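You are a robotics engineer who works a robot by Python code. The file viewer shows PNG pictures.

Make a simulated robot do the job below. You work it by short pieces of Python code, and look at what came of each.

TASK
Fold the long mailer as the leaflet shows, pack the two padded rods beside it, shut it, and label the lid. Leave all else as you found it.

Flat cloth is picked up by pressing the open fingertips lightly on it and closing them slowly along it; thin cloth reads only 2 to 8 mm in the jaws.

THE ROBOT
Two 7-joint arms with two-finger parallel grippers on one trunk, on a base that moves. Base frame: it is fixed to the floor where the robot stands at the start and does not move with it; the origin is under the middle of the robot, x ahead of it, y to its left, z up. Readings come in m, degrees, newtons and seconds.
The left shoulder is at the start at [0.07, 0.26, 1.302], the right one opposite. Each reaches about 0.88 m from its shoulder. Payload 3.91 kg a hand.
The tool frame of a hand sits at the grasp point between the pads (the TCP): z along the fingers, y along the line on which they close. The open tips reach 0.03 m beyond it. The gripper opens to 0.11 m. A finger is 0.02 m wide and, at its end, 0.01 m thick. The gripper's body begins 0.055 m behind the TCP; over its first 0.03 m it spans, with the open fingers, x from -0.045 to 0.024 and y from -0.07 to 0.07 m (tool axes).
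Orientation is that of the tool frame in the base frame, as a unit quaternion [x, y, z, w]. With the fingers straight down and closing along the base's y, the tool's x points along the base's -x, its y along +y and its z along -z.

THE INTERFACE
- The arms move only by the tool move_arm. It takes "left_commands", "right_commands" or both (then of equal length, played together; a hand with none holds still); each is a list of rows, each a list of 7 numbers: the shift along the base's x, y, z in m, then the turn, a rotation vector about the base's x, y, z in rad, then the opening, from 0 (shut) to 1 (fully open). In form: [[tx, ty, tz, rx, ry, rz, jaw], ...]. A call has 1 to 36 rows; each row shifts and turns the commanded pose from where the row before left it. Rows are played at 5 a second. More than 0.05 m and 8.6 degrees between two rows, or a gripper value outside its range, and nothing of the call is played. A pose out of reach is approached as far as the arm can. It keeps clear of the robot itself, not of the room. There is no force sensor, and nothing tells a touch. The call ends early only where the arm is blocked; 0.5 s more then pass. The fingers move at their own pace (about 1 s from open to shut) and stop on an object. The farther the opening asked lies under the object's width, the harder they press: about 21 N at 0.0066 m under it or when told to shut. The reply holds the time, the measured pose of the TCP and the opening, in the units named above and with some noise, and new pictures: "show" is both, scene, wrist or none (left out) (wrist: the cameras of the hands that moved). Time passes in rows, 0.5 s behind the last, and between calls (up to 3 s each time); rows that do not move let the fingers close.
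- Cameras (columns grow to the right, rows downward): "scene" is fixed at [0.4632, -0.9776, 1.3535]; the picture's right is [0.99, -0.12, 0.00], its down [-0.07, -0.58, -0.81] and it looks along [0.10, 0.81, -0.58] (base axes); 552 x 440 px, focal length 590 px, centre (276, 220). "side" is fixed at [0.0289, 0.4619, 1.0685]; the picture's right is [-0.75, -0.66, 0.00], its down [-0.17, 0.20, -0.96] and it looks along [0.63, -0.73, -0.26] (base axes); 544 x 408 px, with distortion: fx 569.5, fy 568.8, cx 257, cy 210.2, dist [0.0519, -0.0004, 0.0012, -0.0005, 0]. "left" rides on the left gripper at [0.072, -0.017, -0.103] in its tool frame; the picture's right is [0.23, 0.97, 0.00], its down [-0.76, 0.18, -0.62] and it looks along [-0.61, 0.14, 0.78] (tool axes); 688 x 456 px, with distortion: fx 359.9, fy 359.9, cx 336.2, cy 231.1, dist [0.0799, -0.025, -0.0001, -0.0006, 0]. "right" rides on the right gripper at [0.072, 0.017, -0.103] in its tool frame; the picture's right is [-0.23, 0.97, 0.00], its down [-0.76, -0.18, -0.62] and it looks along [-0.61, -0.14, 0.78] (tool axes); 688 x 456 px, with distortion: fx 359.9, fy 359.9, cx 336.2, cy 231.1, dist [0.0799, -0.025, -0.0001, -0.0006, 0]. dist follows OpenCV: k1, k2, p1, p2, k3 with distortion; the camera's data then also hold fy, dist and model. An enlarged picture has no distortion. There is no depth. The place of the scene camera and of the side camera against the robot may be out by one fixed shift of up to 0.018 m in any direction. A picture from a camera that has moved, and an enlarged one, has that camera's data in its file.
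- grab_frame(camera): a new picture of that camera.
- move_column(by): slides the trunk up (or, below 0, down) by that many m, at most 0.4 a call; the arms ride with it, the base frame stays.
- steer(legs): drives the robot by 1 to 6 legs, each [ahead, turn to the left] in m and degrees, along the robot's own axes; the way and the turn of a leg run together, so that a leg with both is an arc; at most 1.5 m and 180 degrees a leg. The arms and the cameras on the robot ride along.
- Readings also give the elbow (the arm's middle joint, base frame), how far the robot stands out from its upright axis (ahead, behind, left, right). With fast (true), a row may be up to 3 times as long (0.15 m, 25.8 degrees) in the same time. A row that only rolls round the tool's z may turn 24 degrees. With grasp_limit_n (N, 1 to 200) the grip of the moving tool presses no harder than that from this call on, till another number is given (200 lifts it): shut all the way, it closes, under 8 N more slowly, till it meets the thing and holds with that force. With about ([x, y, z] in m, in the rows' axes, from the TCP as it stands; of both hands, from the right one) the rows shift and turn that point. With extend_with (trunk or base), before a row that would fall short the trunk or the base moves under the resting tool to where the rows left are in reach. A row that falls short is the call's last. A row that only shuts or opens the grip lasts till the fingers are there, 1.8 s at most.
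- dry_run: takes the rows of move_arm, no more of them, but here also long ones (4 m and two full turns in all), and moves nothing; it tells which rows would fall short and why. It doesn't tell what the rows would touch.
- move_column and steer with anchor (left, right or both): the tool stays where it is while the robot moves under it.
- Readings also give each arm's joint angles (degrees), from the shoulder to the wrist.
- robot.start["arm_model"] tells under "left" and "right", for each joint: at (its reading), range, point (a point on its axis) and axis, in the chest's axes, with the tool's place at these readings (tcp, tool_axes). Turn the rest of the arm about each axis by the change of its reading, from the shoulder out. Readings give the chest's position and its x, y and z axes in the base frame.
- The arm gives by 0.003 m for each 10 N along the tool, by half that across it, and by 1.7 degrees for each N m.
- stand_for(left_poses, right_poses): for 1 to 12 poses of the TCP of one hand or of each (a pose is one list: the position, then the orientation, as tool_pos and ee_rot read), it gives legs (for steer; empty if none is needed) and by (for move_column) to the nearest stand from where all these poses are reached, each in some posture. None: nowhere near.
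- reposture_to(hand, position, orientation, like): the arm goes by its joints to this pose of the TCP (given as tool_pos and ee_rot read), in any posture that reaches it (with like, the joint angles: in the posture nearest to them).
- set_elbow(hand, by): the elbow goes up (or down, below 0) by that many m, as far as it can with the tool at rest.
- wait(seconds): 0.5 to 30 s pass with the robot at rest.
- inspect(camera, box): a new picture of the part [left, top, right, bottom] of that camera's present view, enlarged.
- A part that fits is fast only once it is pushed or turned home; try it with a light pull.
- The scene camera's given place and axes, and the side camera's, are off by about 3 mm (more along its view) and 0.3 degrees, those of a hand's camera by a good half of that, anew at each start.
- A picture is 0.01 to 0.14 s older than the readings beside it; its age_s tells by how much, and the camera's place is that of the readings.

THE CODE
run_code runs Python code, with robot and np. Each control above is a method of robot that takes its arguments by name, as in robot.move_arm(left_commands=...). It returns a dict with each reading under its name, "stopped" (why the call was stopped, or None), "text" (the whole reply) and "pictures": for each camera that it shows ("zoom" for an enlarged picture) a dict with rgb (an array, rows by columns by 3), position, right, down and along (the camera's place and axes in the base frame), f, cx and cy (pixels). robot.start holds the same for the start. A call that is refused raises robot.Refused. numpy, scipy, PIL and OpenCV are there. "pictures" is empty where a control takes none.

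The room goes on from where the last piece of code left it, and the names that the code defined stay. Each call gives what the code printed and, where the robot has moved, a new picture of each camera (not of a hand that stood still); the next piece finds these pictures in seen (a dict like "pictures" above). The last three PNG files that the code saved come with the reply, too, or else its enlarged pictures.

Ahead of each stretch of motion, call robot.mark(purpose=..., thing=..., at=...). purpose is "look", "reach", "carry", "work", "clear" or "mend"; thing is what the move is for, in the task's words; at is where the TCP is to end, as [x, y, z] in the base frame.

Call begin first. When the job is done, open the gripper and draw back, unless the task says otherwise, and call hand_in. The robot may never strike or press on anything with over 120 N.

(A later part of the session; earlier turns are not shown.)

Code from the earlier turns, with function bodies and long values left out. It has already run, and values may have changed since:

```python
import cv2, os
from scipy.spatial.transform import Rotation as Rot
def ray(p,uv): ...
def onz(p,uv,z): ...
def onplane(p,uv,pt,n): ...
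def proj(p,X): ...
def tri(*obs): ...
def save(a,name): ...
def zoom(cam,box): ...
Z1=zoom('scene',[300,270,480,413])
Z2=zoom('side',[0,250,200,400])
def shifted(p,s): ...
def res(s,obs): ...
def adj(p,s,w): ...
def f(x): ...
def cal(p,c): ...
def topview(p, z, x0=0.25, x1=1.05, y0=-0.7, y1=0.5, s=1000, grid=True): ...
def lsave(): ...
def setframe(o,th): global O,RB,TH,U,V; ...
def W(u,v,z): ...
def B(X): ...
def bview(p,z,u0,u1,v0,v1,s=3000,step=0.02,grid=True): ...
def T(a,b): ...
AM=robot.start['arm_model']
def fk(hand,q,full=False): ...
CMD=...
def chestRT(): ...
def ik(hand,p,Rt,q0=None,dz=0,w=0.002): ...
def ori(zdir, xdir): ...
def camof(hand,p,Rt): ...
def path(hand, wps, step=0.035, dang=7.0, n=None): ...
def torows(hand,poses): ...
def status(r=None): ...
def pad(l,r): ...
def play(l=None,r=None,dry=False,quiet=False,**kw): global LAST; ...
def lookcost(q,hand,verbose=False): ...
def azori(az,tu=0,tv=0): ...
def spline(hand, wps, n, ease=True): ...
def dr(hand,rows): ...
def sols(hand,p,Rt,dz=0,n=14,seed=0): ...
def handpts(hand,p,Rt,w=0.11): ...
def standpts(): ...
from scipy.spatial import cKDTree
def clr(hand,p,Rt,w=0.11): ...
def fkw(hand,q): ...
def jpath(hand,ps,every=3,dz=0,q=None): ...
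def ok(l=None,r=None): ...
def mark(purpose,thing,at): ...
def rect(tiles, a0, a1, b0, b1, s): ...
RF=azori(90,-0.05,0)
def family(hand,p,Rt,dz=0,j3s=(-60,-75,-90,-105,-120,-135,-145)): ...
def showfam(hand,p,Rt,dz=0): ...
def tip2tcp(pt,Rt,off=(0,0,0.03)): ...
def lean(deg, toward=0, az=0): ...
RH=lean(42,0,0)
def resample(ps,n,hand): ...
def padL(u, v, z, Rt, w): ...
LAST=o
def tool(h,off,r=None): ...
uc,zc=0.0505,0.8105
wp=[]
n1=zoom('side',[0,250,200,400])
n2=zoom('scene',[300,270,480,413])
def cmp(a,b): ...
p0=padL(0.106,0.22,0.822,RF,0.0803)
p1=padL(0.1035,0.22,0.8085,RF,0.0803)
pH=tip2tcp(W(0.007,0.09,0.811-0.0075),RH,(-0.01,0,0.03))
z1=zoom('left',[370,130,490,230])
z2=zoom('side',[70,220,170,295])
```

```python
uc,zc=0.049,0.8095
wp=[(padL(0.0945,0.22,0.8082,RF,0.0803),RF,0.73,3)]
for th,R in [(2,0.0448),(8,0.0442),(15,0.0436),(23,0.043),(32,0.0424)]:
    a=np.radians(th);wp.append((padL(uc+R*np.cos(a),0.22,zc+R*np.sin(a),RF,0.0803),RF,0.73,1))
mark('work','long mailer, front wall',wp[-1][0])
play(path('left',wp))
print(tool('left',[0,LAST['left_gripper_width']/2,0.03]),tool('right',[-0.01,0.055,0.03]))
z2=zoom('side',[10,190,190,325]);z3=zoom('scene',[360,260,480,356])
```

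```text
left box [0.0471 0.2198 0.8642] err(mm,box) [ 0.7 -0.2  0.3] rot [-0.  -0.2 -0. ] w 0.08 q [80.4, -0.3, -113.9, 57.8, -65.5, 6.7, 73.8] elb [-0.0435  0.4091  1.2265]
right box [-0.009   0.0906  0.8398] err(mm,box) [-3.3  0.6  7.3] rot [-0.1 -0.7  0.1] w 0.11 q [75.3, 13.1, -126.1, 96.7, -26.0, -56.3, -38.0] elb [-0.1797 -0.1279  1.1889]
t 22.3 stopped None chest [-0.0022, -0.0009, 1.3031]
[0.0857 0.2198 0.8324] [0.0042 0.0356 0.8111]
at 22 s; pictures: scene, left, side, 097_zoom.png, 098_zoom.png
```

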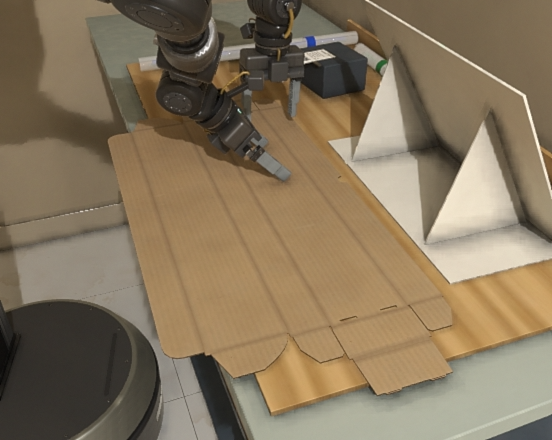

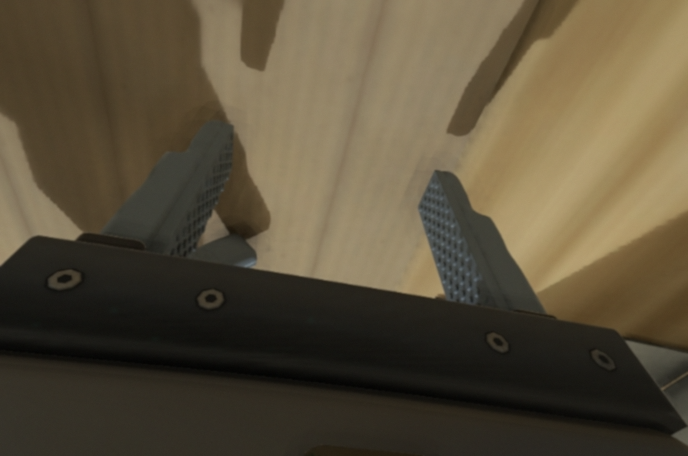

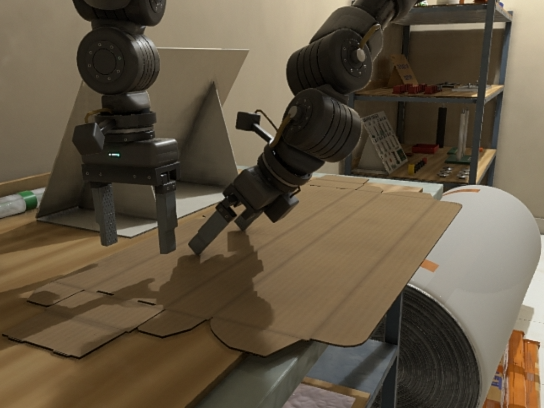

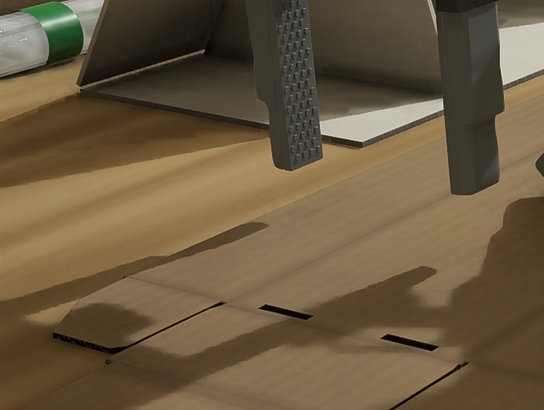

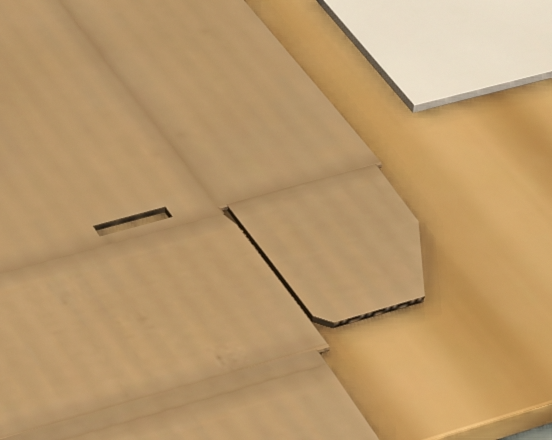

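```python
RP=azori(90,0.05,0)
def nearL(u,v,z,Rt,w): return W(u,v,z)-Rt.apply([0,-w/2-0.003,0.03])
pP=nearL(0.049+0.022,0.245,0.8125-0.009,RP,0.11)
pl=spline('left',[(pP+[0,0,0.022],RP,1),(pP,RP,1)],8)
for ln_ in(50,58):
    RU=lean(ln_,0,0)
    def tipR(u,v,z,Rt=None): return tip2tcp(W(u,v,z),Rt or RU,(0.01,0,0.03))
    pr=spline('right',[(tipR(-0.01,0.09,0.85,RH),RH,1),(tipR(-0.24,0.06,0.86),RU,1),(tipR(-0.275,0.05,0.81),RU,1),(tipR(-0.262,0.05,0.778),RU,1),(tipR(-0.232,0.05,0.778),RU,1)],14)
    play(pl,pr,dry=True);jpath('right',pr)
jpath('left',pl)
```

```text
14 rows: right hand would fall short: row 9, 10, 11, 12, 13 (row 9: the arm would meet the robot's body; short by 0.024 m and 1.0 degrees; another posture of the arm reaches the last pose; with extend_with the robot looks for a place from which the rows are in reach)
1 [  76.   15. -123.  102.  -33.  -59.  -33.] 0.0 elb [-0.18 -0.14  1.2 ] stand 0.142
4 [  71.   19. -121.  117.  -41.  -75.  -27.] 0.0 elb [-0.2  -0.16  1.17] stand 0.222
7 [  63.   22. -125.  129.  -42.  -95.  -24.] 0.0 elb [-0.23 -0.17  1.13] stand 0.317
10 [  56.   22. -133.  135.  -46. -112.  -17.] 0.0 elb [-0.26 -0.17  1.09] stand 0.393
13 [  53.   13. -145.  119.  -53. -110.    5.] 0.0 elb [-0.25 -0.11  1.06] stand 0.406
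14 [  57.   11. -145.  117.  -55. -105.    8.] 0.0 elb [-0.23 -0.11  1.08] stand 0.377
14 rows: right hand would fall short: row 7, 8, 9, 10, 11 (row 7: the arm would meet the robot's body; short by 0.007 m and 0.0 degrees; another posture of the arm reaches the last pose; with extend_with the robot looks for a place from which the rows are in reach)
1 [  76.   15. -123.  102.  -33.  -59.  -33.] 0.0 elb [-0.18 -0.14  1.2 ] stand 0.142
4 [  75.   16. -130.  117.  -31.  -77.  -28.] 0.0 elb [-0.19 -0.14  1.19] stand 0.221
7 [  70.   12. -142.  127.  -32. -101.  -16.] 0.0 elb [-0.19 -0.12  1.15] stand 0.317
10 [  34.   31.  -99.  134.  -82. -113.  -13.] 0.116 elb [-0.37 -0.19  1.02] stand 0.393
13 [  51.   12. -145.  116.  -54. -113.    7.] 0.093 elb [-0.26 -0.11  1.05] stand 0.406
14 [  53.   11. -145.  113.  -57. -113.   11.] 0.026 elb [-0.25 -0.1   1.06] stand 0.377
1 [  80.   -1. -116.   53.  -65.    9.   70.] 0.0 elb [-0.05  0.4   1.23] stand 0.084
4 [  80.   -4. -121.   39.  -62.   15.   63.] 0.0 elb [-0.05  0.39  1.22] stand 0.07
7 [  79.   -5. -123.   36.  -60.   15.   62.] 0.0 elb [-0.06  0.38  1.21] stand 0.072
8 [  76.   -7. -125.   31.  -58.   18.   61.] 0.0 elb [-0.07  0.37  1.2 ] stand 0.076
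at 22 s; pictures: scene, side
```

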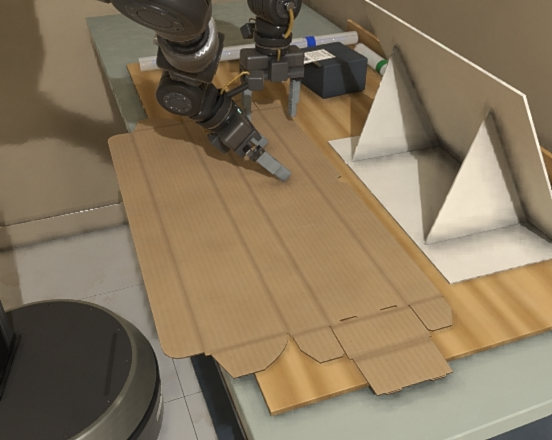

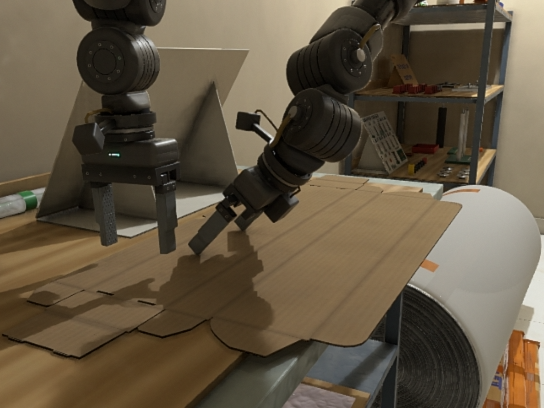

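```python
def tipR(u,v,z,Rt): return tip2tcp(W(u,v,z),Rt,(0.01,0,0.03))
for ln_,v in((36,0.07),(40,0.07),(40,0.0)):
    R1=lean(ln_-8,0,0);RU=lean(ln_,0,0);R2=lean(ln_+8,0,0)
    pr=spline('right',[(tipR(-0.01,0.09,0.855,RH),RH,1),(tipR(-0.235,v,0.85,R1),R1,1),(tipR(-0.266,v,0.815,R1),R1,1),(tipR(-0.256,v,0.787,RU),RU,1),(tipR(-0.23,v,0.778,R2),R2,1)],14)
    play(pl,pr,dry=True)
jpath('right',pr,2)
```

```text
14 rows: right hand would fall short: row 8, 9, 10, 11, 12, 13, 14 (row 8: joint 3, 5 at its end (1 is at the shoulder); short by 0.01 m and 0.0 degrees; another posture of the arm reaches the last pose; with extend_with the robot looks for a place from which the rows are in reach)
14 rows: right hand would fall short: row 8, 9, 10, 11, 12, 13 (row 8: joint 3, 5 at its end (1 is at the shoulder); short by 0.032 m and 1.0 degrees; another posture of the arm reaches the last pose; with extend_with the robot looks for a place from which the rows are in reach)
14 rows: every row is in reach
1 [  76.   15. -122.  102.  -34.  -59.  -33.] 0.0 elb [-0.18 -0.14  1.2 ] stand 0.142
3 [  75.   18. -120.  111.  -45.  -64.  -25.] 0.0 elb [-0.19 -0.15  1.19] stand 0.189
5 [  73.   22. -120.  121.  -53.  -69.  -17.] 0.0 elb [-0.21 -0.18  1.19] stand 0.25
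7 [  72.   26. -123.  130.  -63.  -74.   -5.] 0.0 elb [-0.22 -0.2   1.18] stand 0.307
9 [  79.   23. -145.  136.  -37.  -80.  -14.] 0.0 elb [-0.21 -0.19  1.21] stand 0.361
11 [  70.   21. -145.  135.  -51.  -87.    1.] 0.0 elb [-0.22 -0.18  1.16] stand 0.405
13 [  59.   17. -145.  123.  -70. -100.   21.] 0.0 elb [-0.24 -0.15  1.09] stand 0.392
14 [  57.   16. -145.  118.  -74. -105.   26.] 0.0 elb [-0.24 -0.14  1.08] stand 0.371
at 22 s; pictures: scene, side
```

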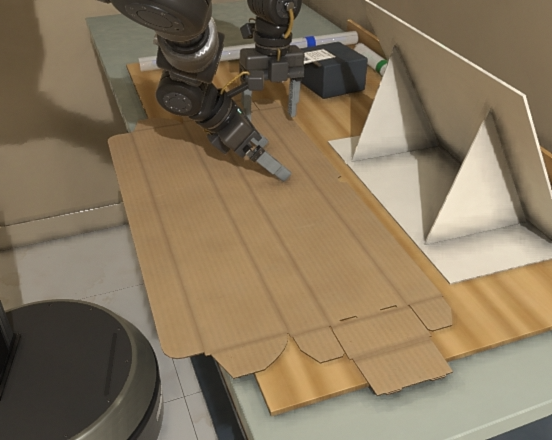

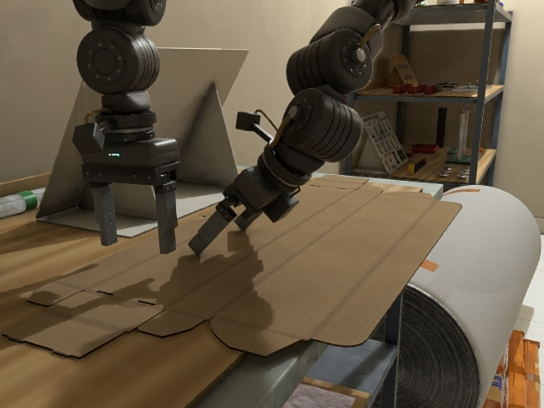

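```python
pl=spline('left',[(pP+[0,0,0.022],RP,1),(pP,RP,1)],8)
mark('reach','long mailer, lid edge',pr[-1][0])
play(pl,pr)
print(tool('left',[0,-0.058,0.03]),tool('right',[0.01,0,0.03]))
```

```text
left box [0.1298 0.2454 0.843 ] err(mm,box) [2.4 0.4 6.6] rot [ 0.   0.8 -0. ] w 0.109 q [77.0, -6.8, -123.9, 30.2, -59.9, 18.1, 59.2] elb [-0.0592  0.3741  1.2006]
right box [-0.2602 -0.0011  0.7888] err(mm,box) [-1.2 -1.1 -1.8] rot [-0.1 -0.1 -0.2] w 0.1101 q [-28.8, 24.7, -28.9, 120.1, 18.0, -37.5, -170.6] elb [-0.6848 -0.094   0.9837]
t 29.3 stopped None chest [-0.001, 0.001, 1.3019]
[0.0729 0.2455 0.811 ] [-0.2312 -0.0012  0.7762]
at 29 s; pictures: scene, right, left, side
```

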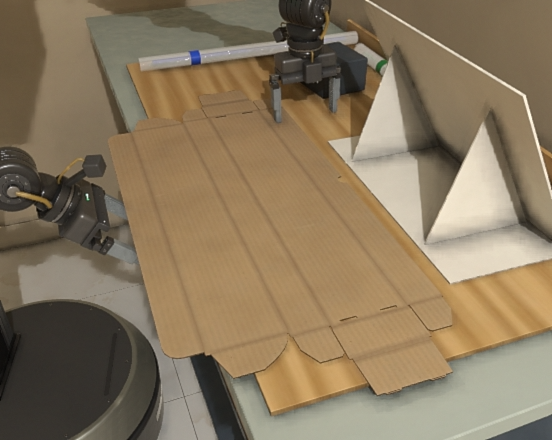

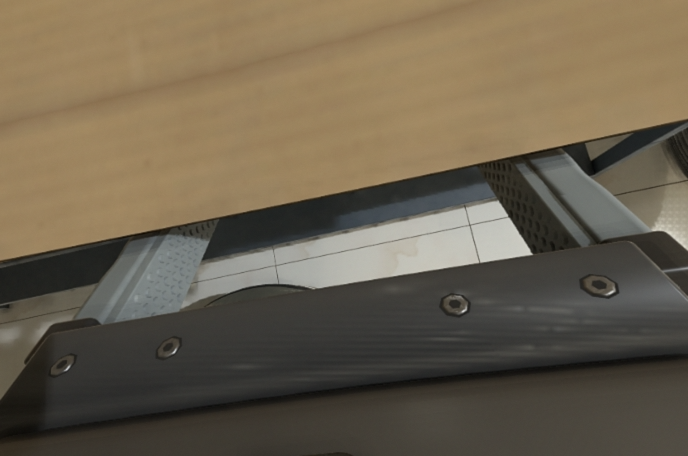

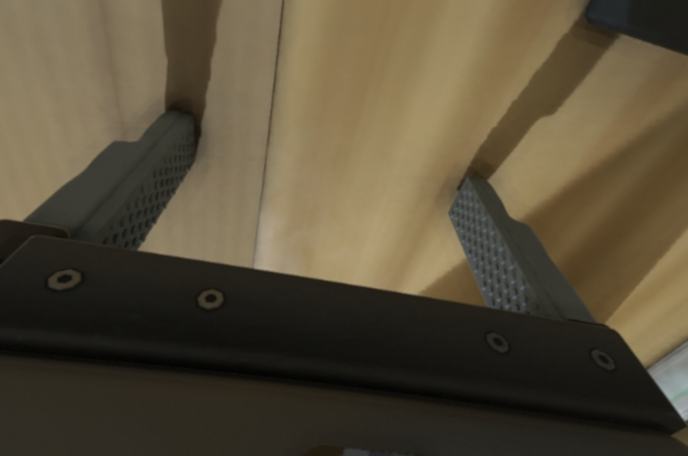

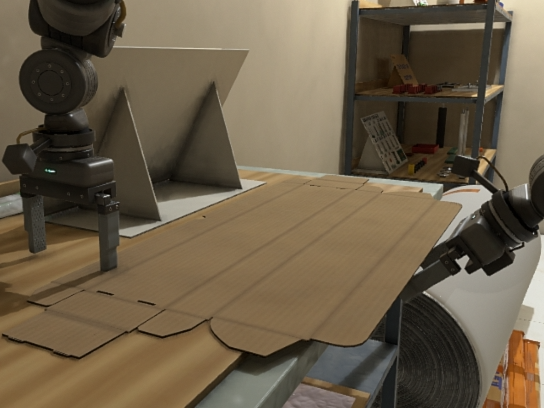

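```python
def arcR(c,Rad,al,v,Rt): a=np.radians(al);return tipR(c[0]-Rad*np.cos(a),v,c[1]+Rad*np.sin(a),Rt)
cf=(0.049,0.810)
wp=[]
for al,Rad,l in [(-3,0.277,50),(2,0.274,52),(8,0.272,54),(14,0.271,55),(21,0.27,55),(28,0.269,55),(35,0.268,55)]:
    Rt=lean(l,0,0);wp.append((arcR(cf,Rad,al,0.0,Rt),Rt,1,1))
pr=path('right',wp);jpath('right',pr,2)
if ok(None,pr):
    mark('work','long mailer, front wall',pr[-1][0]);play(None,pr)
    print(tool('left',[0,-0.058,0.03]),tool('right',[0.01,0,0.03]))
```

```text
1 [ -27.   29.  -35.  122.   25.  -37. -170.] 0.0 elb [-0.68 -0.12  0.99] stand 0.368
3 [  17.   44. -106.  130.   82.  -41. -170.] 0.015 elb [-0.49 -0.24  1.02] stand 0.362
5 [ -26.  -18.   28.  140.  -58.  -49. -163.] 0.0 elb [-0.62  0.15  0.96] stand 0.356
7 [ -24.   15.  -13.  142.   -1.  -54. -170.] 0.152 elb [-0.65 -0.04  0.95] stand 0.342
7 rows: right hand would fall short: row 4, 5, 6 (row 4: joint 5, 7 at its end (1 is at the shoulder); short by 0.02 m and 1.0 degrees; the last pose is in reach with the trunk moved by 0.05 m; with extend_with the robot looks for a place from which the rows are in reach)
at 29 s; pictures: scene, side
```

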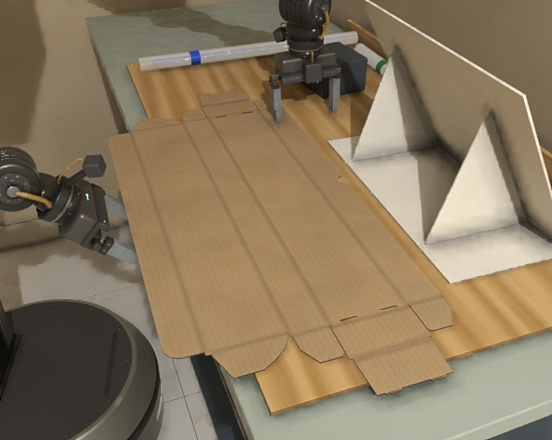

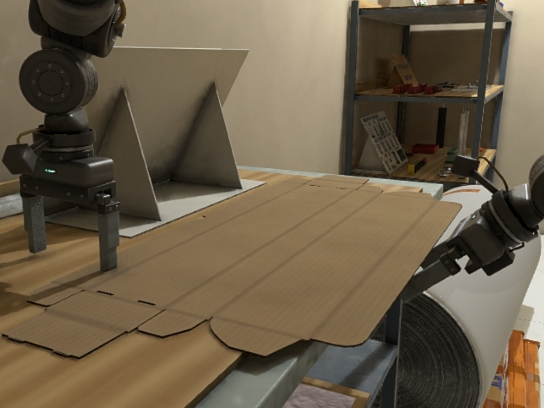

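```python
def fastfk(hand):
    m=AM[hand];P0=np.array(m['point']);A0=np.array(m['axis']);A0=A0/np.linalg.norm(A0,axis=1)[:,None];at=np.array(m['at']);T0=np.array(m['tcp']);R0=Rot.from_matrix(np.array(m['tool_axes']).T).as_matrix()
    Ks=[np.array([[0,-a[2],a[1]],[a[2],0,-a[0]],[-a[1],a[0],0]]) for a in A0];K2=[k@k for k in Ks]
    def f(q):
        R=np.eye(3);t=np.zeros(3);P=np.zeros((7,3));A=np.zeros((7,3));d=np.radians(q-at)
        for i in range(7):
            P[i]=R@P0[i]+t;A[i]=R@A0[i]
            R=R@(np.eye(3)+np.sin(d[i])*Ks[i]+(1-np.cos(d[i]))*K2[i]);t=P[i]-R@P0[i]
        return R@T0+t,R@R0,P,A
    return f
FK={h:fastfk(h) for h in('left','right')}
def lik(hand,p,Rt,q,chest=None,it=25):
    c,Rc=chest or chestRT();pl=Rc.inv().apply(p-c);Rl=(Rc.inv()*Rt).as_matrix();q=np.array(q,float);lo,hi=np.array(AM[hand]['range']).T
    for k in range(it):
        t,R,P,A=FK[hand](q);e=np.r_[pl-t,Rot.from_matrix(Rl@R.T).as_rotvec()*0.2]
        if np.linalg.norm(e)<1e-4: break
        J=np.vstack([np.cross(A,t-P).T,A.T*0.2]);w=np.ones(7)
        for _ in range(3):
            Jw=J*w;dq=np.degrees(w*(Jw.T@np.linalg.solve(Jw@Jw.T+1e-5*np.eye(6),e)));dq*=min(1,12/np.abs(dq).max())
            bad=((q+dq<lo+1)&(dq<0)|(q+dq>hi-1)&(dq>0))&(w>0)
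            if not bad.any(): break
            w[bad]=0
        q=np.clip(q+dq,lo+0.2,hi-0.2)
    return q,np.linalg.norm(e)
def track(hand,ps,q=None,chest=None,show=0):
    q=np.array(LAST[hand+'_joint angles'] if q is None else q,float);lo,hi=np.array(AM[hand]['range']).T;E=0;M=999;D=0;Q=[]
    for i,(p,R,j) in enumerate(ps):
        q2,e=lik(hand,p,R,q,chest);E=max(E,e);M=min(M,np.min(np.minimum(q2-lo,hi-q2)) if i>1 else 999);D=max(D,np.abs(q2-q).max());q=q2;Q.append(q)
        if show and(i%show==0 or i==len(ps)-1):
            c,Rc=chest or chestRT();print(i+1,np.round(q),round(e,4),'elb',np.round(B(c+Rc.apply(FK[hand](q)[2][3])),2),'stand',round(clr(hand,p,R,j*0.11),3))
    return E,M,D,Q
def roll(Rt,deg): return Rt*Rot.from_rotvec([0,0,np.radians(deg)])
res=[]
als=[-3,2,8,14,21,28,35,42,49,56,63,70]
for le in(50,65,80,95):
  for ro in(-40,-20,0,20,40,60):
    for tw in(-25,0,25):
      for ve in(-0.12,0,0.12):
        ps=[]
        for i,al in enumerate(als):
            s=min(1,(i+1)/6);s2=(i+1)/len(als)
            Rt=roll(lean(48+(le-48)*s,tw*s,tw*s),ro*s);ps.append((arcR(cf,0.27,al,ve*s2,Rt),Rt,1))
        E,M,D,Q=track('right',ps)
        if E<1e-3: res.append((round(M),round(D),le,ro,tw,ve,np.round(Q[-1])))
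res.sort(key=lambda a:-a[0])
for r_ in res[:25]: print(r_)
```

```text
(26, 11, 95, 40, 25, -0.12, array([ -1.,  49., -15., 112.,  -7.,   9., -93.]))
(25, 14, 95, 60, 25, -0.12, array([ -1.,  48., -13., 113.,  -8.,   9., -74.]))
(21, 11, 95, 20, 25, -0.12, array([  -0.,   50.,  -16.,  112.,   -5.,   10., -113.]))
(19, 11, 95, 40, 25, 0, array([   1.,   36.,  -23.,  122.,   -6.,   -7., -105.]))
(18, 8, 80, 20, 25, -0.12, array([   5.,   58.,  -18.,  119.,  -15.,   -5., -103.]))
(18, 12, 95, 60, 25, 0, array([  0.,  35., -22., 123.,  -7.,  -8., -85.]))
(17, 11, 80, 40, 25, -0.12, array([  5.,  57., -17., 119., -16.,  -6., -83.]))
(17, 14, 80, 60, 25, -0.12, array([  4.,  57., -16., 120., -17.,  -6., -63.]))
(17, 11, 95, 20, 25, 0, array([   1.,   38.,  -25.,  122.,   -4.,   -6., -124.]))
(17, 10, 95, 40, 0, -0.12, array([  -6.,   33.,  -16.,  123.,   11.,  -17., -114.]))
(17, 11, 95, 60, 0, -0.12, array([ -6.,  31., -14., 124.,   9., -17., -95.]))
(16, 10, 95, 40, 25, 0.12, array([   1.,   20.,  -32.,  125.,   -3.,  -19., -122.]))
(16, 10, 95, 60, -25, -0.12, array([  -5.,    4.,  -16.,  124.,   31.,  -21., -132.]))
(16, 10, 95, 60, 0, 0.12, array([ -11.,   -6.,  -33.,  124.,   19.,  -18., -139.]))
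(15, 12, 95, 60, 25, 0.12, array([   0.,   19.,  -31.,  125.,   -4.,  -19., -102.]))
(14, 10, 95, 40, -25, -0.12, array([  -4.,    5.,  -17.,  124.,   32.,  -21., -151.]))
(14, 10, 95, 40, 0, 0, array([  -6.,   14.,  -25.,  127.,   16.,  -22., -137.]))
(14, 10, 95, 60, 0, 0, array([  -7.,   13.,  -24.,  128.,   14.,  -23., -118.]))
(13, 8, 80, 0, 25, -0.12, array([   6.,   59.,  -19.,  118.,  -14.,   -4., -123.]))
(13, 10, 95, 20, 0, -0.12, array([  -6.,   34.,  -17.,  123.,   12.,  -16., -133.]))
(13, 10, 95, 40, 0, 0.12, array([ -10.,   -4.,  -35.,  124.,   21.,  -18., -158.]))
(12, 9, 65, 0, 25, -0.12, array([  19.,   63.,  -23.,  122.,  -34.,  -14., -108.]))
(12, 12, 95, 0, 25, -0.12, array([   0.,   51.,  -18.,  111.,   -4.,   10., -132.]))
(12, 10, 95, 20, 25, 0.12, array([   2.,   21.,  -33.,  124.,   -1.,  -18., -141.]))
(11, 9, 65, 20, 25, -0.12, array([ 19.,  63., -22., 122., -34., -15., -88.]))
at 29 s; pictures: none, as the robot has not moved
```

```python
def Rlift(s): return roll(lean(48+42*s,22*s,22*s),25*s)
def tipC(u,v,z,Rt): return tip2tcp(W(u,v,z),Rt)
def arcC(c,Rad,al,v,Rt): a=np.radians(al);return tipC(c[0]-Rad*np.cos(a),v,c[1]+Rad*np.sin(a),Rt)
wp=[]
for i,(al,Rad) in enumerate([(-5.5,0.283),(-2,0.279),(2,0.276),(7,0.274),(13,0.273),(20,0.272),(27,0.271),(34,0.27)]):
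    s=min(1,(i+1)/7);Rt=Rlift(s);wp.append((arcC(cf,Rad,al,0.0,Rt),Rt,max(0,1-(i+1)/5),1))
pr=path('right',wp);track('right',pr,show=2)
if ok(None,pr):
    mark('work','long mailer, front wall',pr[-1][0]);play(None,pr)
    print(tool('left',[0,-0.058,0.03]),tool('right',[0.0,0,0.03]))
```

```text
1 [ -30.   27.  -28.  120.   16.  -29. -165.] 0.0 elb [-0.69 -0.11  0.99] stand 0.368
3 [ -32.   32.  -27.  119.   13.  -13. -156.] 0.0 elb [-0.7  -0.14  1.01] stand 0.366
5 [ -32.   37.  -26.  120.   10.    0. -146.] 0.0 elb [-0.7  -0.16  1.02] stand 0.364
7 [ -28.   40.  -24.  121.    7.   11. -134.] 0.0 elb [-0.67 -0.19  1.02] stand 0.352
8 [ -25.   41.  -23.  125.    6.    5. -132.] 0.0 elb [-0.66 -0.2   1.02] stand 0.343
8 rows: every row is in reach
left box [0.1298 0.2454 0.8434] err(mm,box) [2.4 0.4 7. ] rot [-0.1  0.9 -0. ] w 0.109 q [77.0, -6.8, -123.9, 30.1, -60.0, 18.3, 59.1] elb [-0.0592  0.3741  1.2006]
right box [-0.2046 -0.0112  0.9608] err(mm,box) [-1.9  0.1 -0.2] rot [ 0.1  0.3 -0. ] w 0.0002 q [-25.0, 41.0, -23.2, 125.2, 6.0, 4.4, -132.0] elb [-0.6623 -0.1972  1.0208]
t 31.4 stopped None chest [-0.001, 0.0009, 1.3019]
[0.0728 0.2455 0.8114] [-0.1767  0.0001  0.9607]
at 31 s; pictures: scene, right, side
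```

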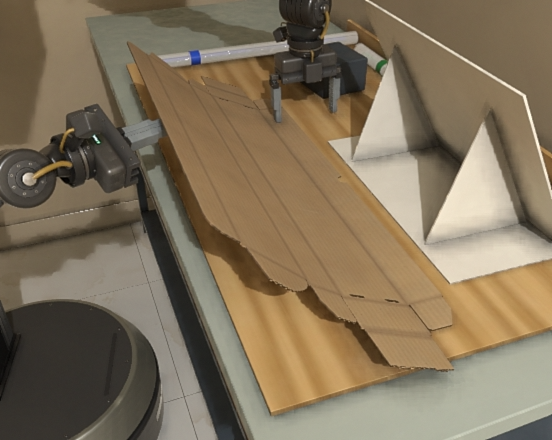

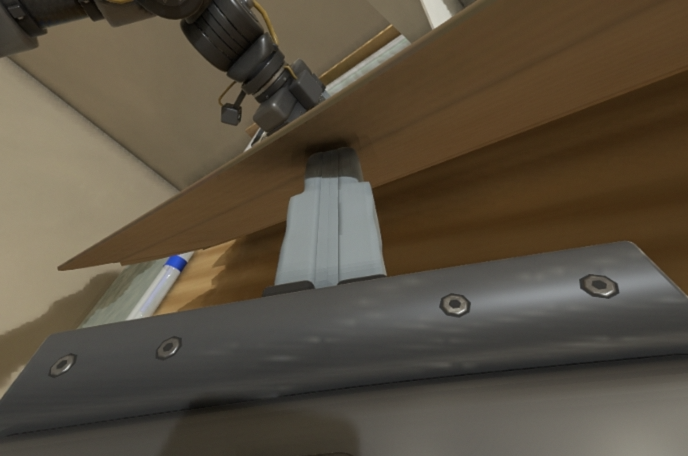

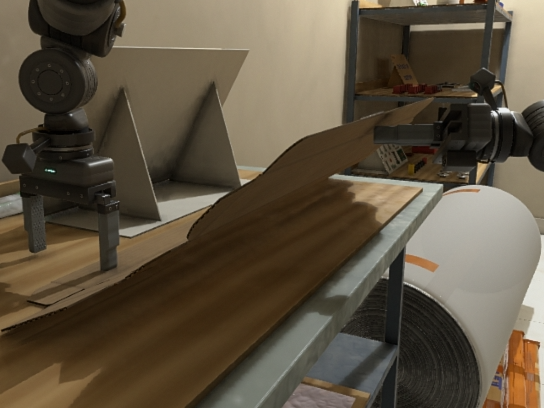

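```python
a=cal(zoom('scene',[190,190,470,413]),'scene');A1=a
b=cal(zoom('scene',[310,265,470,393]),'scene');A2=b
```

```text
at 31 s; pictures: 114_zoom.png, 115_zoom.png
```

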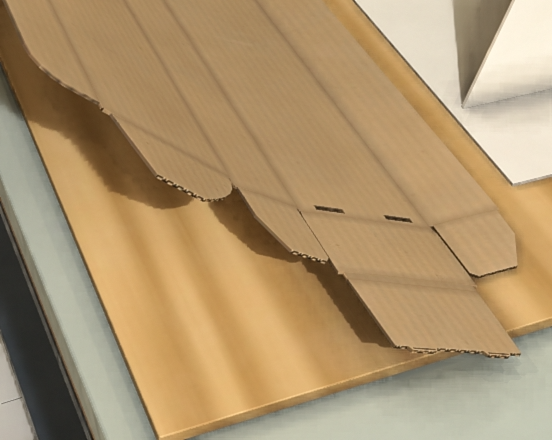

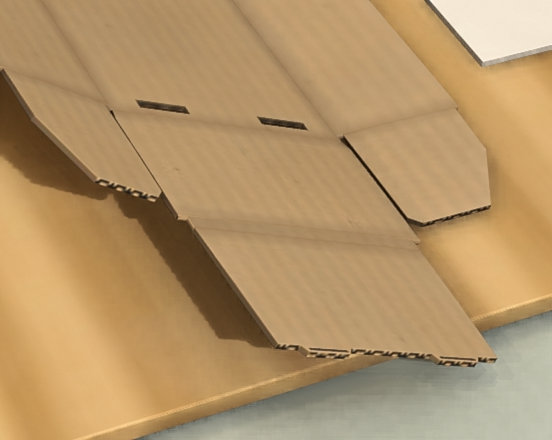

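```python
def onv(p,uv,v): return B(onplane(p,uv,W(0,v,0),V))
P=[onv(A2,(458,108),-0.305),onv(A2,(343,136),-0.304),onv(A2,(110,109),-0.304),onv(A1,(233,184),-0.298),onv(A1,(101,105),-0.295),onv(A1,(38,64),-0.28)]
for i,p in enumerate(P):
    print(p, '' if i==0 else (round(np.degrees(np.arctan2(p[2]-P[i-1][2],-(p[0]-P[i-1][0]))),1),round(np.hypot(p[2]-P[i-1][2],p[0]-P[i-1][0]),4)))
```

```text
[ 0.1042 -0.305   0.8117] 
[ 0.0555 -0.304   0.8118] (np.float64(0.2), np.float64(0.0487))
[-0.0424 -0.304   0.8561] (np.float64(24.3), np.float64(0.1075))
[-0.0839 -0.298   0.8848] (np.float64(34.7), np.float64(0.0504))
[-0.1604 -0.295   0.961 ] (np.float64(44.9), np.float64(0.108))
[-0.1893 -0.28    0.9845] (np.float64(39.2), np.float64(0.0372))
at 31 s; pictures: none, as the robot has not moved
```

```python
def armpts(h):
    q=np.array(LAST[h+'_joint angles']);c,Rc=chestRT();t,R,P,A=FK[h](q);return np.array([B(c+Rc.apply(x)) for x in list(P)+[t]])
AP=armpts('left');print(AP)
def chain(b,d1=10.5,d2=8,d3=1):
    pts=[np.array([0.051,0.8105])]
    for Ln,a in((0.1075,b),(0.0525,b+d1),(0.1035,b+d1+d2),(0.0465,b+d1+d2+d3)):
        pts.append(pts[-1]+Ln*np.array([-np.cos(np.radians(a)),np.sin(np.radians(a))]))
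    return np.array(pts)
seg=np.concatenate([np.linspace(AP[i],AP[i+1],20) for i in(3,4,5)])
for b in(24,50,60,65,70,75):
    c=chain(b);pp=np.array([[x[0],v,x[1]] for x in np.linspace(c[2],c[4],16) for v in np.linspace(0,0.29,30)])
    print(b,c[3],c[4],round(cKDTree(seg).query(pp)[0].min(),3))
```

```text
[[-0.4139  0.4512  1.302 ]
 [-0.3979  0.5217  1.302 ]
 [-0.2938  0.4843  1.2769]
 [-0.063   0.3735  1.2018]
 [ 0.0998  0.2346  1.107 ]
 [ 0.1232  0.2469  1.0341]
 [ 0.1251  0.2468  0.9791]
 [ 0.1295  0.2465  0.8442]]
24 [-0.1668  0.9539] [-0.2005  0.9859] 0.236
50 [-0.0819  1.0348] [-0.0982  1.0784] 0.133
60 [-0.0409  1.0545] [-0.0494  1.1002] 0.086
65 [-0.0193  1.0616] [-0.0237  1.1079] 0.064
70 [0.0029 1.0668] [0.0025 1.1133] 0.044
75 [0.0254 1.07  ] [0.029  1.1163] 0.028
at 31 s; pictures: none, as the robot has not moved
```

```python
Rt=Rlift(1)
def contact(b):
    c=chain(b);d=c[4]-c[3];d/=np.linalg.norm(d);n=np.array([-d[1],d[0]])  # outward normal
    if n[0]>0:n=-n
    off=0.0015+0.012*abs(n[1])+0.004*abs(n[0])
    return c[3]+d*0.008+n*off
print(contact(24.3))
wp=[(tipC(contact(b)[0],0.0,contact(b)[1],Rt),Rt,0,1) for b in(29,35,41,47,53,58,62,65)]
pr=path('right',wp);track('right',pr,show=3)
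if ok(None,pr):
    mark('work','long mailer, front wall',pr[-1][0]);play(None,pr)
    print(tool('left',[0,-0.058,0.03]),tool('right',[0.0,0,0.03]))
    A2=cal(zoom('scene',[330,240,490,368]),'scene')
```

```text
[-0.1808  0.9512]
1 [ -24.   41.  -23.  126.    6.    3. -131.] 0.0 elb [-0.66 -0.2   1.02] stand 0.34
4 [ -11.   41.  -23.  130.    1.  -11. -123.] 0.0 elb [-0.59 -0.21  1.01] stand 0.271
7 [   3.   39.  -25.  126.   -5.  -18. -117.] 0.0 elb [-0.52 -0.22  1.  ] stand 0.203
8 [   6.   38.  -25.  125.   -6.  -18. -116.] 0.0 elb [-0.5  -0.22  1.  ] stand 0.189
8 rows: every row is in reach
left box [0.1295 0.2454 0.843 ] err(mm,box) [2.  0.4 6.6] rot [ 0.   0.8 -0. ] w 0.109 q [77.0, -6.8, -123.9, 30.1, -59.9, 18.1, 59.2] elb [-0.0592  0.3741  1.2006]
right box [-0.0564 -0.0113  1.0685] err(mm,box) [-1.9 -0.  -0.4] rot [-0.   0.2 -0. ] w 0.0002 q [6.1, 38.0, -25.3, 125.2, -6.7, -18.8, -115.7] elb [-0.5024 -0.2166  0.9975]
t 33.4 stopped None chest [-0.0013, 0.0009, 1.3019]
[0.0726 0.2455 0.811 ] [-0.0286 -0.0001  1.0684]
at 33 s; pictures: scene, right, side, 118_zoom.png
```

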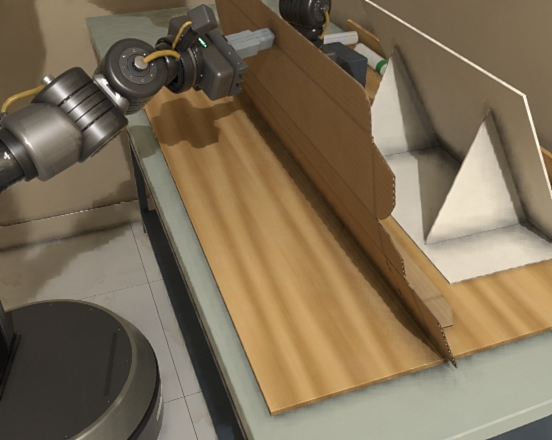

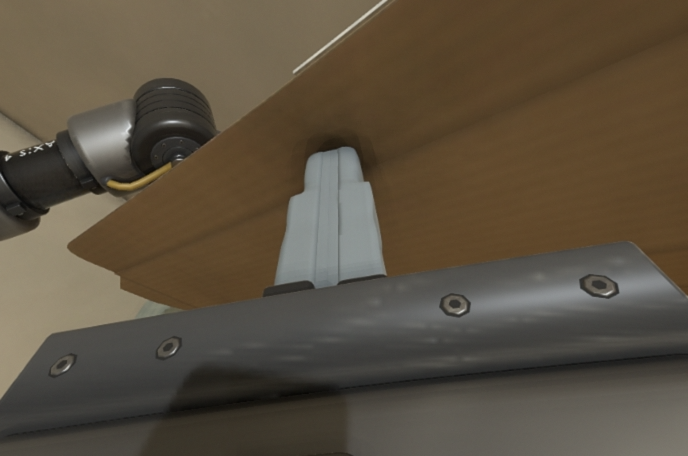

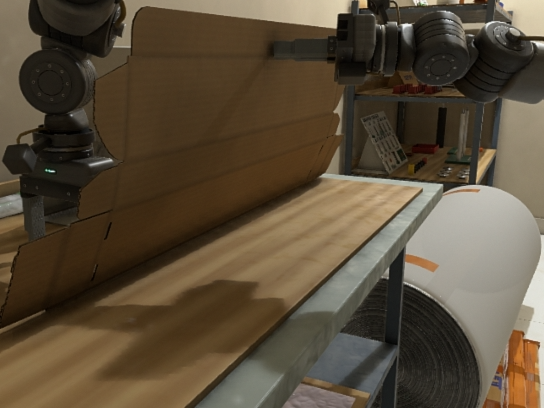

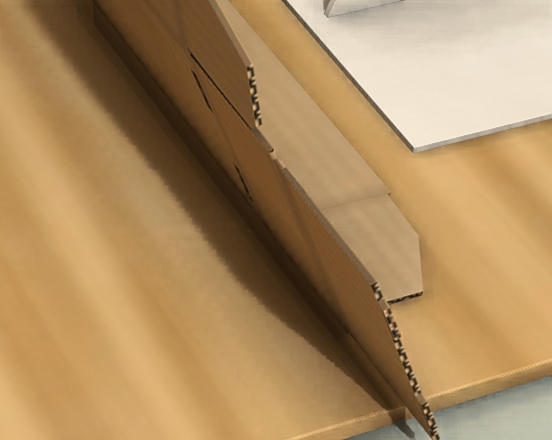

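```python
A3=cal(zoom('side',[0,130,280,340]),'side');A4=cal(zoom('side',[0,0,280,210]),'side')
p1=onv(A2,(377,283),-0.416);p2=onv(A2,(438,438),-0.416);print(p1,p2,np.degrees(np.arctan2(p1[2]-p2[2],p2[0]-p1[0])))
g=robot.grab_frame(camera='left')['pictures']['left'];save(g['rgb'],'t1.png');save(A3['rgb'],'t2.png');save(A4['rgb'],'t3.png')
```

```text
[ 0.0125 -0.416   0.9027] [ 0.0512 -0.416   0.818 ] 65.42724196940327
at 33 s; pictures: t1.png, t2.png, t3.png
```

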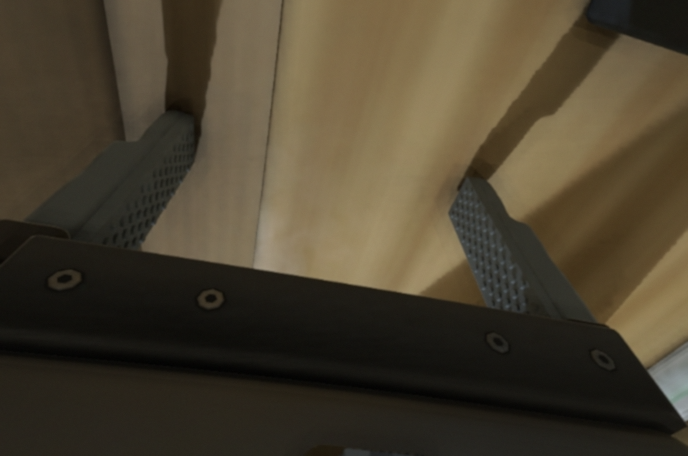

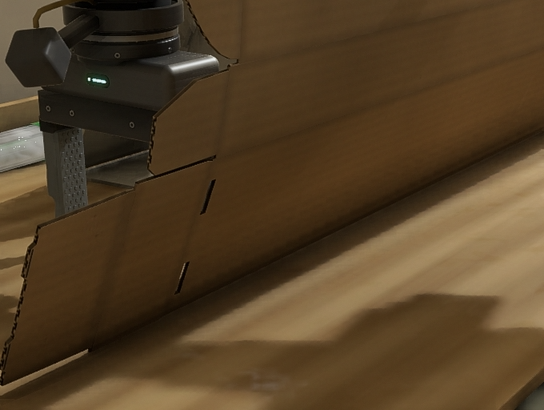

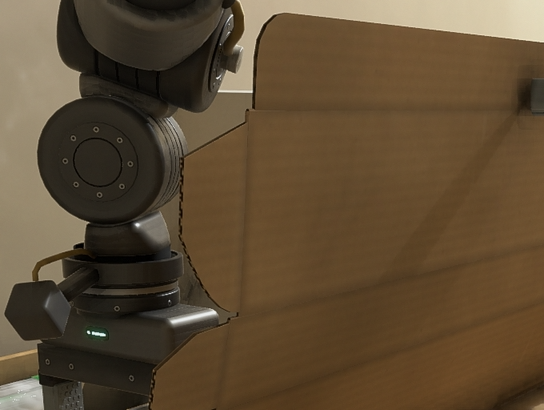

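```python
Rt=Rlift(1)
def contact2(b,k):
    c=chain(b,10.5*k-1.5*(1-k),8*k-1*(1-k),k);d=c[4]-c[3];d/=np.linalg.norm(d);n=np.array([-d[1],d[0]])
    if n@np.array([-1,-1])<0:n=-n
    off=0.0015+0.0125*abs(n[1])+0.004*abs(n[0])
    return c[3]+d*0.012+n*off
seq=[(60,0.7),(54,0.35),(48,0),(42,0),(35,0),(28,0),(21,0),(14,0),(8,0),(3,0),(0,0)]
wr=[(tipC(contact2(b,k)[0],0.0,contact2(b,k)[1],Rt),Rt,0,1) for b,k in seq]
print([np.round(contact2(b,k),3) for b,k in seq])
RV=azori(90,0,0)
def nearPad(u,v,z,Rt,w): return W(u,v,z)-Rt.apply([0,-w/2,0.03])
wl=[(CMD['left'][0],RP,1,2),(nearPad(0.076,0.245,0.8125,RP,0.11),RP,1,1),(nearPad(0.072,0.243,0.820,RP,0.11),RP,1,1),(nearPad(0.058,0.238,0.822,RP,0.095),RP,0.095/0.11,3),(nearPad(0.046,0.23,0.820,RP,0.07),RP,0.07/0.11,4)]
pl=path('left',wl);pr=path('right',wr);track('right',pr,show=3)
if ok(pl,pr):
    mark('work','long mailer, front wall',pl[-1][0]);play(pl,pr)
    A2=cal(zoom('scene',[330,250,490,378]),'scene');A3=cal(zoom('side',[0,190,220,355]),'side')
```

```text
[array([-0.067,  1.059]), array([-0.11 ,  1.034]), array([-0.147,  1.002]), array([-0.167,  0.979]), array([-0.186,  0.951]), array([-0.201,  0.921]), array([-0.213,  0.889]), array([-0.221,  0.857]), array([-0.224,  0.828]), array([-0.224,  0.804]), array([-0.224,  0.79 ])]
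1 [  -2.   40.  -24.  129.   -3.  -17. -119.] 0.0 elb [-0.55 -0.22  1.  ] stand 0.23
4 [ -24.   41.  -23.  127.    5.    1. -131.] 0.0 elb [-0.65 -0.2   1.02] stand 0.341
7 [ -29.   38.  -25.  113.    7.   19. -136.] 0.0 elb [-0.68 -0.18  1.02] stand 0.361
10 [ -25.   33.  -29.   95.    7.   32. -138.] 0.0 elb [-0.67 -0.15  0.99] stand 0.365
11 [ -24.   31.  -29.   91.    6.   34. -139.] 0.0 elb [-0.66 -0.14  0.99] stand 0.365
11 rows: every row is in reach
left box [0.0787 0.2305 0.8514] err(mm,box) [-0.7  0.5 -0.3] rot [ 0.1 -0.2 -0. ] w 0.0703 q [79.2, 0.3, -114.3, 54.9, -62.9, 1.7, 70.7] elb [-0.0403  0.4125  1.22  ]
right box [-0.2513 -0.0108  0.7881] err(mm,box) [ 0.2  0.5 -1.8] rot [0.1 0.1 0.2] w 0.0002 q [-23.9, 31.4, -29.3, 91.2, 6.5, 34.3, -138.6] elb [-0.6589 -0.1427  0.9858]
t 36.8 stopped None chest [-0.0004, 0.0003, 1.3013]
at 37 s; pictures: scene, right, left, side, 125_zoom.png, 126_zoom.png
```

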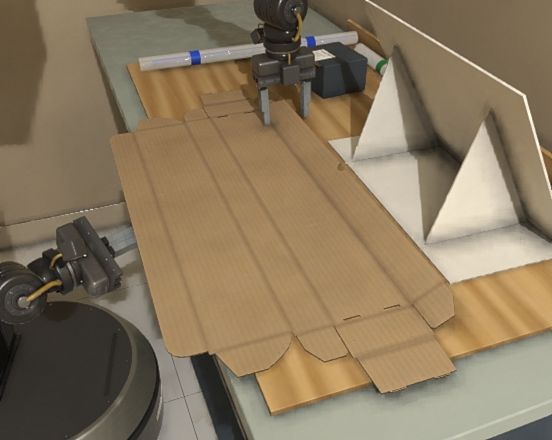

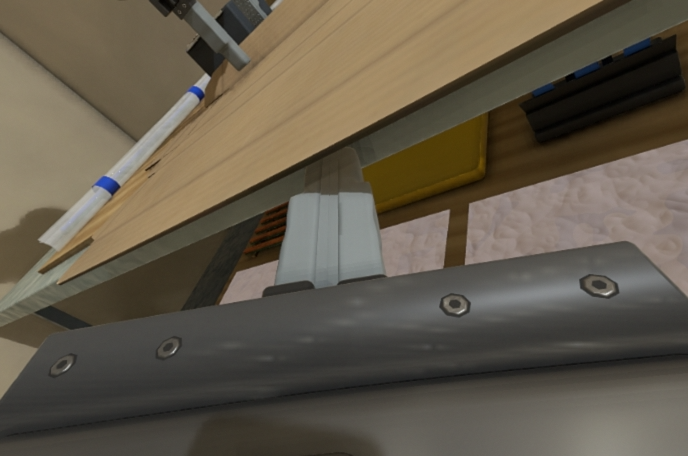

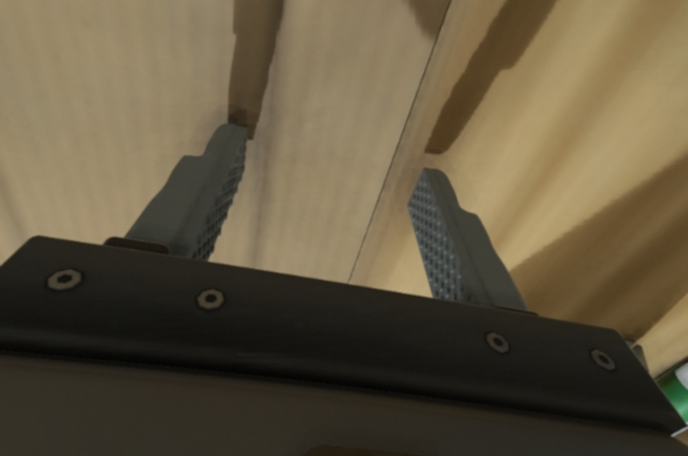

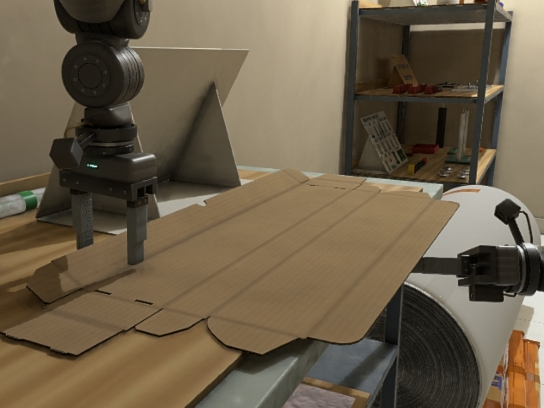

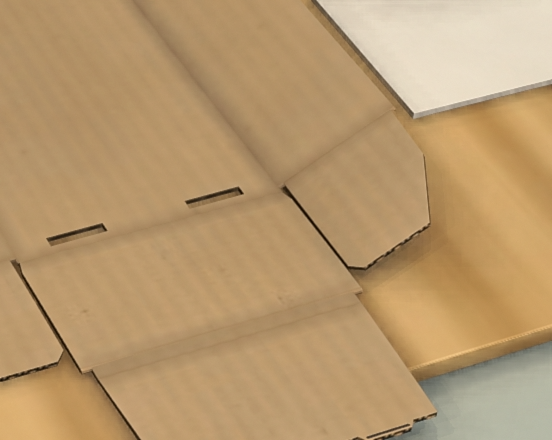

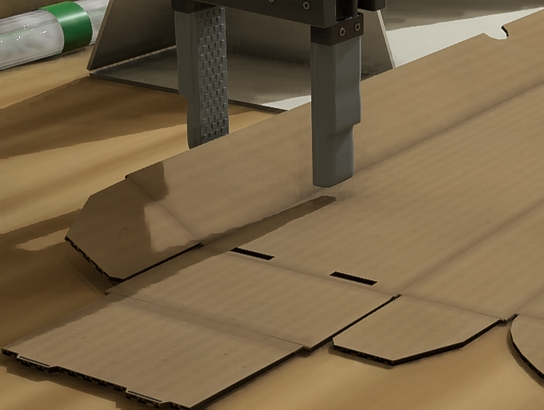

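```python
ZT=0.8111
r0=B(onz(A2,(284,187),ZT));r1=B(onz(A2,(13,260),ZT));l0=B(onz(A3,(203,243),ZT));l1=B(onz(A3,(399,294),ZT));print(r0,r1,l0,l1)
r2=onv(A2,(395,110),r0[1]);l2=onv(A3,(126,176),l0[1]);print(r2,l2,np.degrees(np.arctan2(r2[2]-ZT,r2[0]-r0[0])),np.degrees(np.arctan2(l2[2]-ZT,l2[0]-l0[0])))
save(bview(seen['left'],ZT,0.02,0.13,0.19,0.30,5000,0.01),'t1.png')
```

```text
[ 0.0596 -0.3043  0.8111] [-0.0507 -0.3049  0.8111] [0.0573 0.3032 0.8111] [-0.0528  0.3042  0.8111]
[ 0.1023 -0.3043  0.8367] [0.1024 0.3032 0.8351] 30.870729696628 28.027585743100897
at 37 s; pictures: t1.png
```

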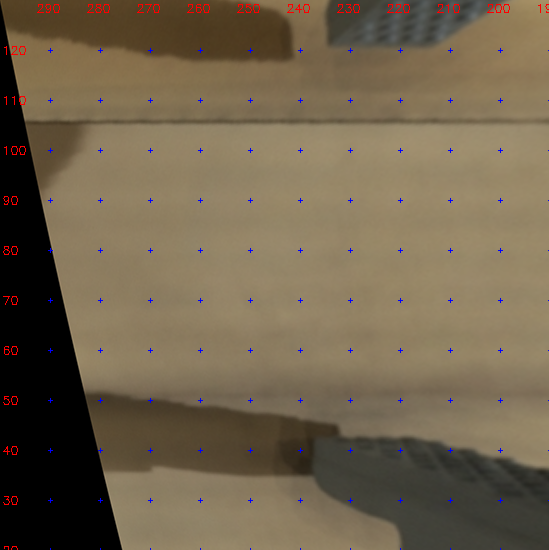

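```python
from scipy.optimize import brentq
uc=0.0535;Lw=0.0505;tk=0.0027
def thumb(th,a=0.055,s0=0.0176,v=0.23,press=0.0078,under=0.003,r_tip=0.036):
    t=np.radians(th);d=np.array([np.cos(t),np.sin(t)]);n=np.array([np.sin(t),-np.cos(t)])
    N0=lambda f:np.array([-a,0.006*np.sin(f)])
    E=Lw*d+tk*n
    f=brentq(lambda f:(E-N0(f))@np.array([-np.sin(f),np.cos(f)])-s0,-0.5,1.3)
    w=(E-N0(f))@np.array([np.cos(f),np.sin(f)])
    if t-f>np.pi/2:
        E=r_tip*d+tk*n
        f=brentq(lambda f:(E-N0(f))@np.array([-np.sin(f),np.cos(f)]),-0.5,1.4);w=np.linalg.norm(E-N0(f))
    Rt=lean(np.degrees(f),0,90);n0=N0(f)
    return (nearPad(uc+n0[0],v,ZT+n0[1]-press,Rt,w),Rt,(w-under)/0.11),np.degrees(f),w
for th in(30,40,50,60,70,80,90,100,110,120,130,140,150): print(th,np.round(thumb(th)[1:],4))
R3=lean(3,0,90)
wl=[(nearPad(uc-0.055,0.23,0.818,R3,0.11),R3,1,4),(nearPad(uc-0.055,0.23,ZT-0.0078,R3,0.11),R3,1,2)]
pl0=path('left',wl)
st=[thumb(th,s0=0.0176-0.003*min(1,(th-30)/30))[0] for th in(31,35,42,50,58,66,74,82,90,98,106,114,122,130)]
ok(pl0+st);track('left',pl0+st,show=3);
```

```text
30 [2.8549 0.1011]
40 [7.1161 0.0984]
50 [11.2645  0.0948]
60 [15.2774  0.0904]
70 [19.1223  0.0853]
80 [22.752   0.0794]
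90 [26.0966  0.0729]
100 [29.0497  0.0657]
110 [31.4425  0.058 ]
120 [32.9933  0.0497]
130 [37.1339  0.0426]
140 [36.5734  0.0363]
150 [34.005   0.0304]
20 rows: every row is in reach
1 [  79.    1. -114.   57.  -63.    1.   72.] 0.0 elb [-0.04  0.42  1.22] stand 0.092
4 [  79.    2. -113.   63.  -64.   -3.   76.] 0.0 elb [-0.04  0.43  1.22] stand 0.108
7 [  78.    2. -113.   63.  -63.   -4.   76.] 0.0 elb [-0.04  0.43  1.21] stand 0.118
10 [  78.    4. -114.   74.  -62.  -17.   84.] 0.0 elb [-0.04  0.44  1.21] stand 0.135
13 [  79.    3. -116.   83.  -64.  -31.   94.] 0.0 elb [-0.04  0.43  1.21] stand 0.16
16 [  77.    1. -119.   88.  -68.  -42.  103.] 0.0 elb [-0.04  0.42  1.2 ] stand 0.184
19 [  76.   -2. -121.   89.  -72.  -49.  111.] 0.0 elb [-0.05  0.4   1.19] stand 0.195
20 [  75.   -2. -121.   89.  -73.  -50.  112.] 0.0 elb [-0.05  0.4   1.19] stand 0.197
at 37 s; pictures: scene, side
```

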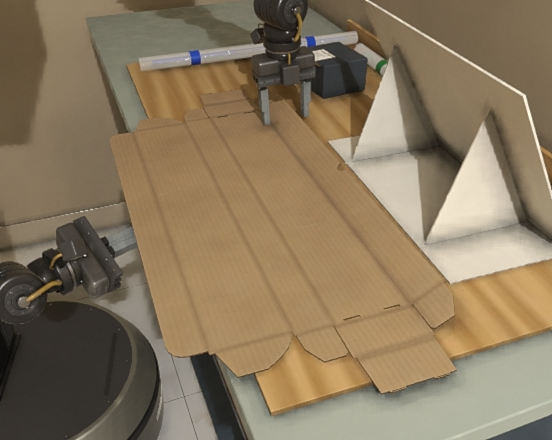

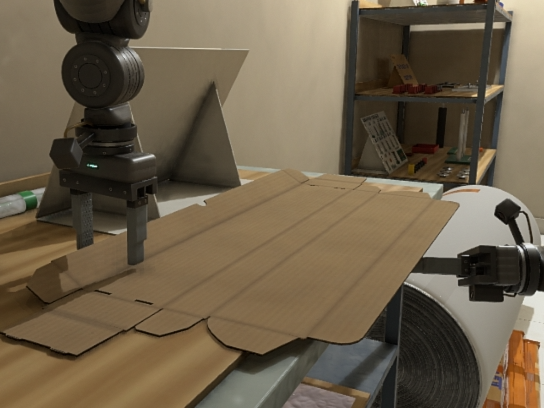

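```python
sf=lambda th:0.0176-0.003*min(1,(th-30)/30)
st=[thumb(th,s0=sf(th))[0] for th in(31,45,56,66,76,85)]
print([round(s[2]*110,1) for s in st])
mark('work','long mailer, front wall',st[-1][0])
play(pl0+st[:1]+st)
w=LAST['left_gripper_width'];print(tool('left',[0,-w/2,0.03]),tool('left',[0,w/2,0.03]))
A2=cal(zoom('scene',[330,240,490,368]),'scene');A3=cal(zoom('side',[0,170,240,350]),'side')
```

```text
[np.float64(97.9), np.float64(93.9), np.float64(89.7), np.float64(84.9), np.float64(79.3), np.float64(73.7)]
left box [0.0218 0.2295 0.8568] err(mm,box) [ 2.4 -0.5  6.8] rot [-0.1  0.8  0.2] w 0.0736 q [79.1, 2.7, -116.7, 86.1, -65.5, -34.7, 98.0] elb [-0.0388  0.4275  1.2178]
right box [-0.2523 -0.0108  0.7894] err(mm,box) [-0.7  0.5 -0.5] rot [0.1 0.1 0. ] w 0.0002 q [-24.0, 31.5, -29.3, 91.2, 6.6, 34.4, -138.6] elb [-0.6587 -0.1412  0.9877]
t 39.8 stopped None chest [-0.001, 0.0001, 1.3015]
[0.0017 0.2293 0.8138] [0.068  0.2296 0.8458]
at 40 s; pictures: scene, left, side, 131_zoom.png, 132_zoom.png
```

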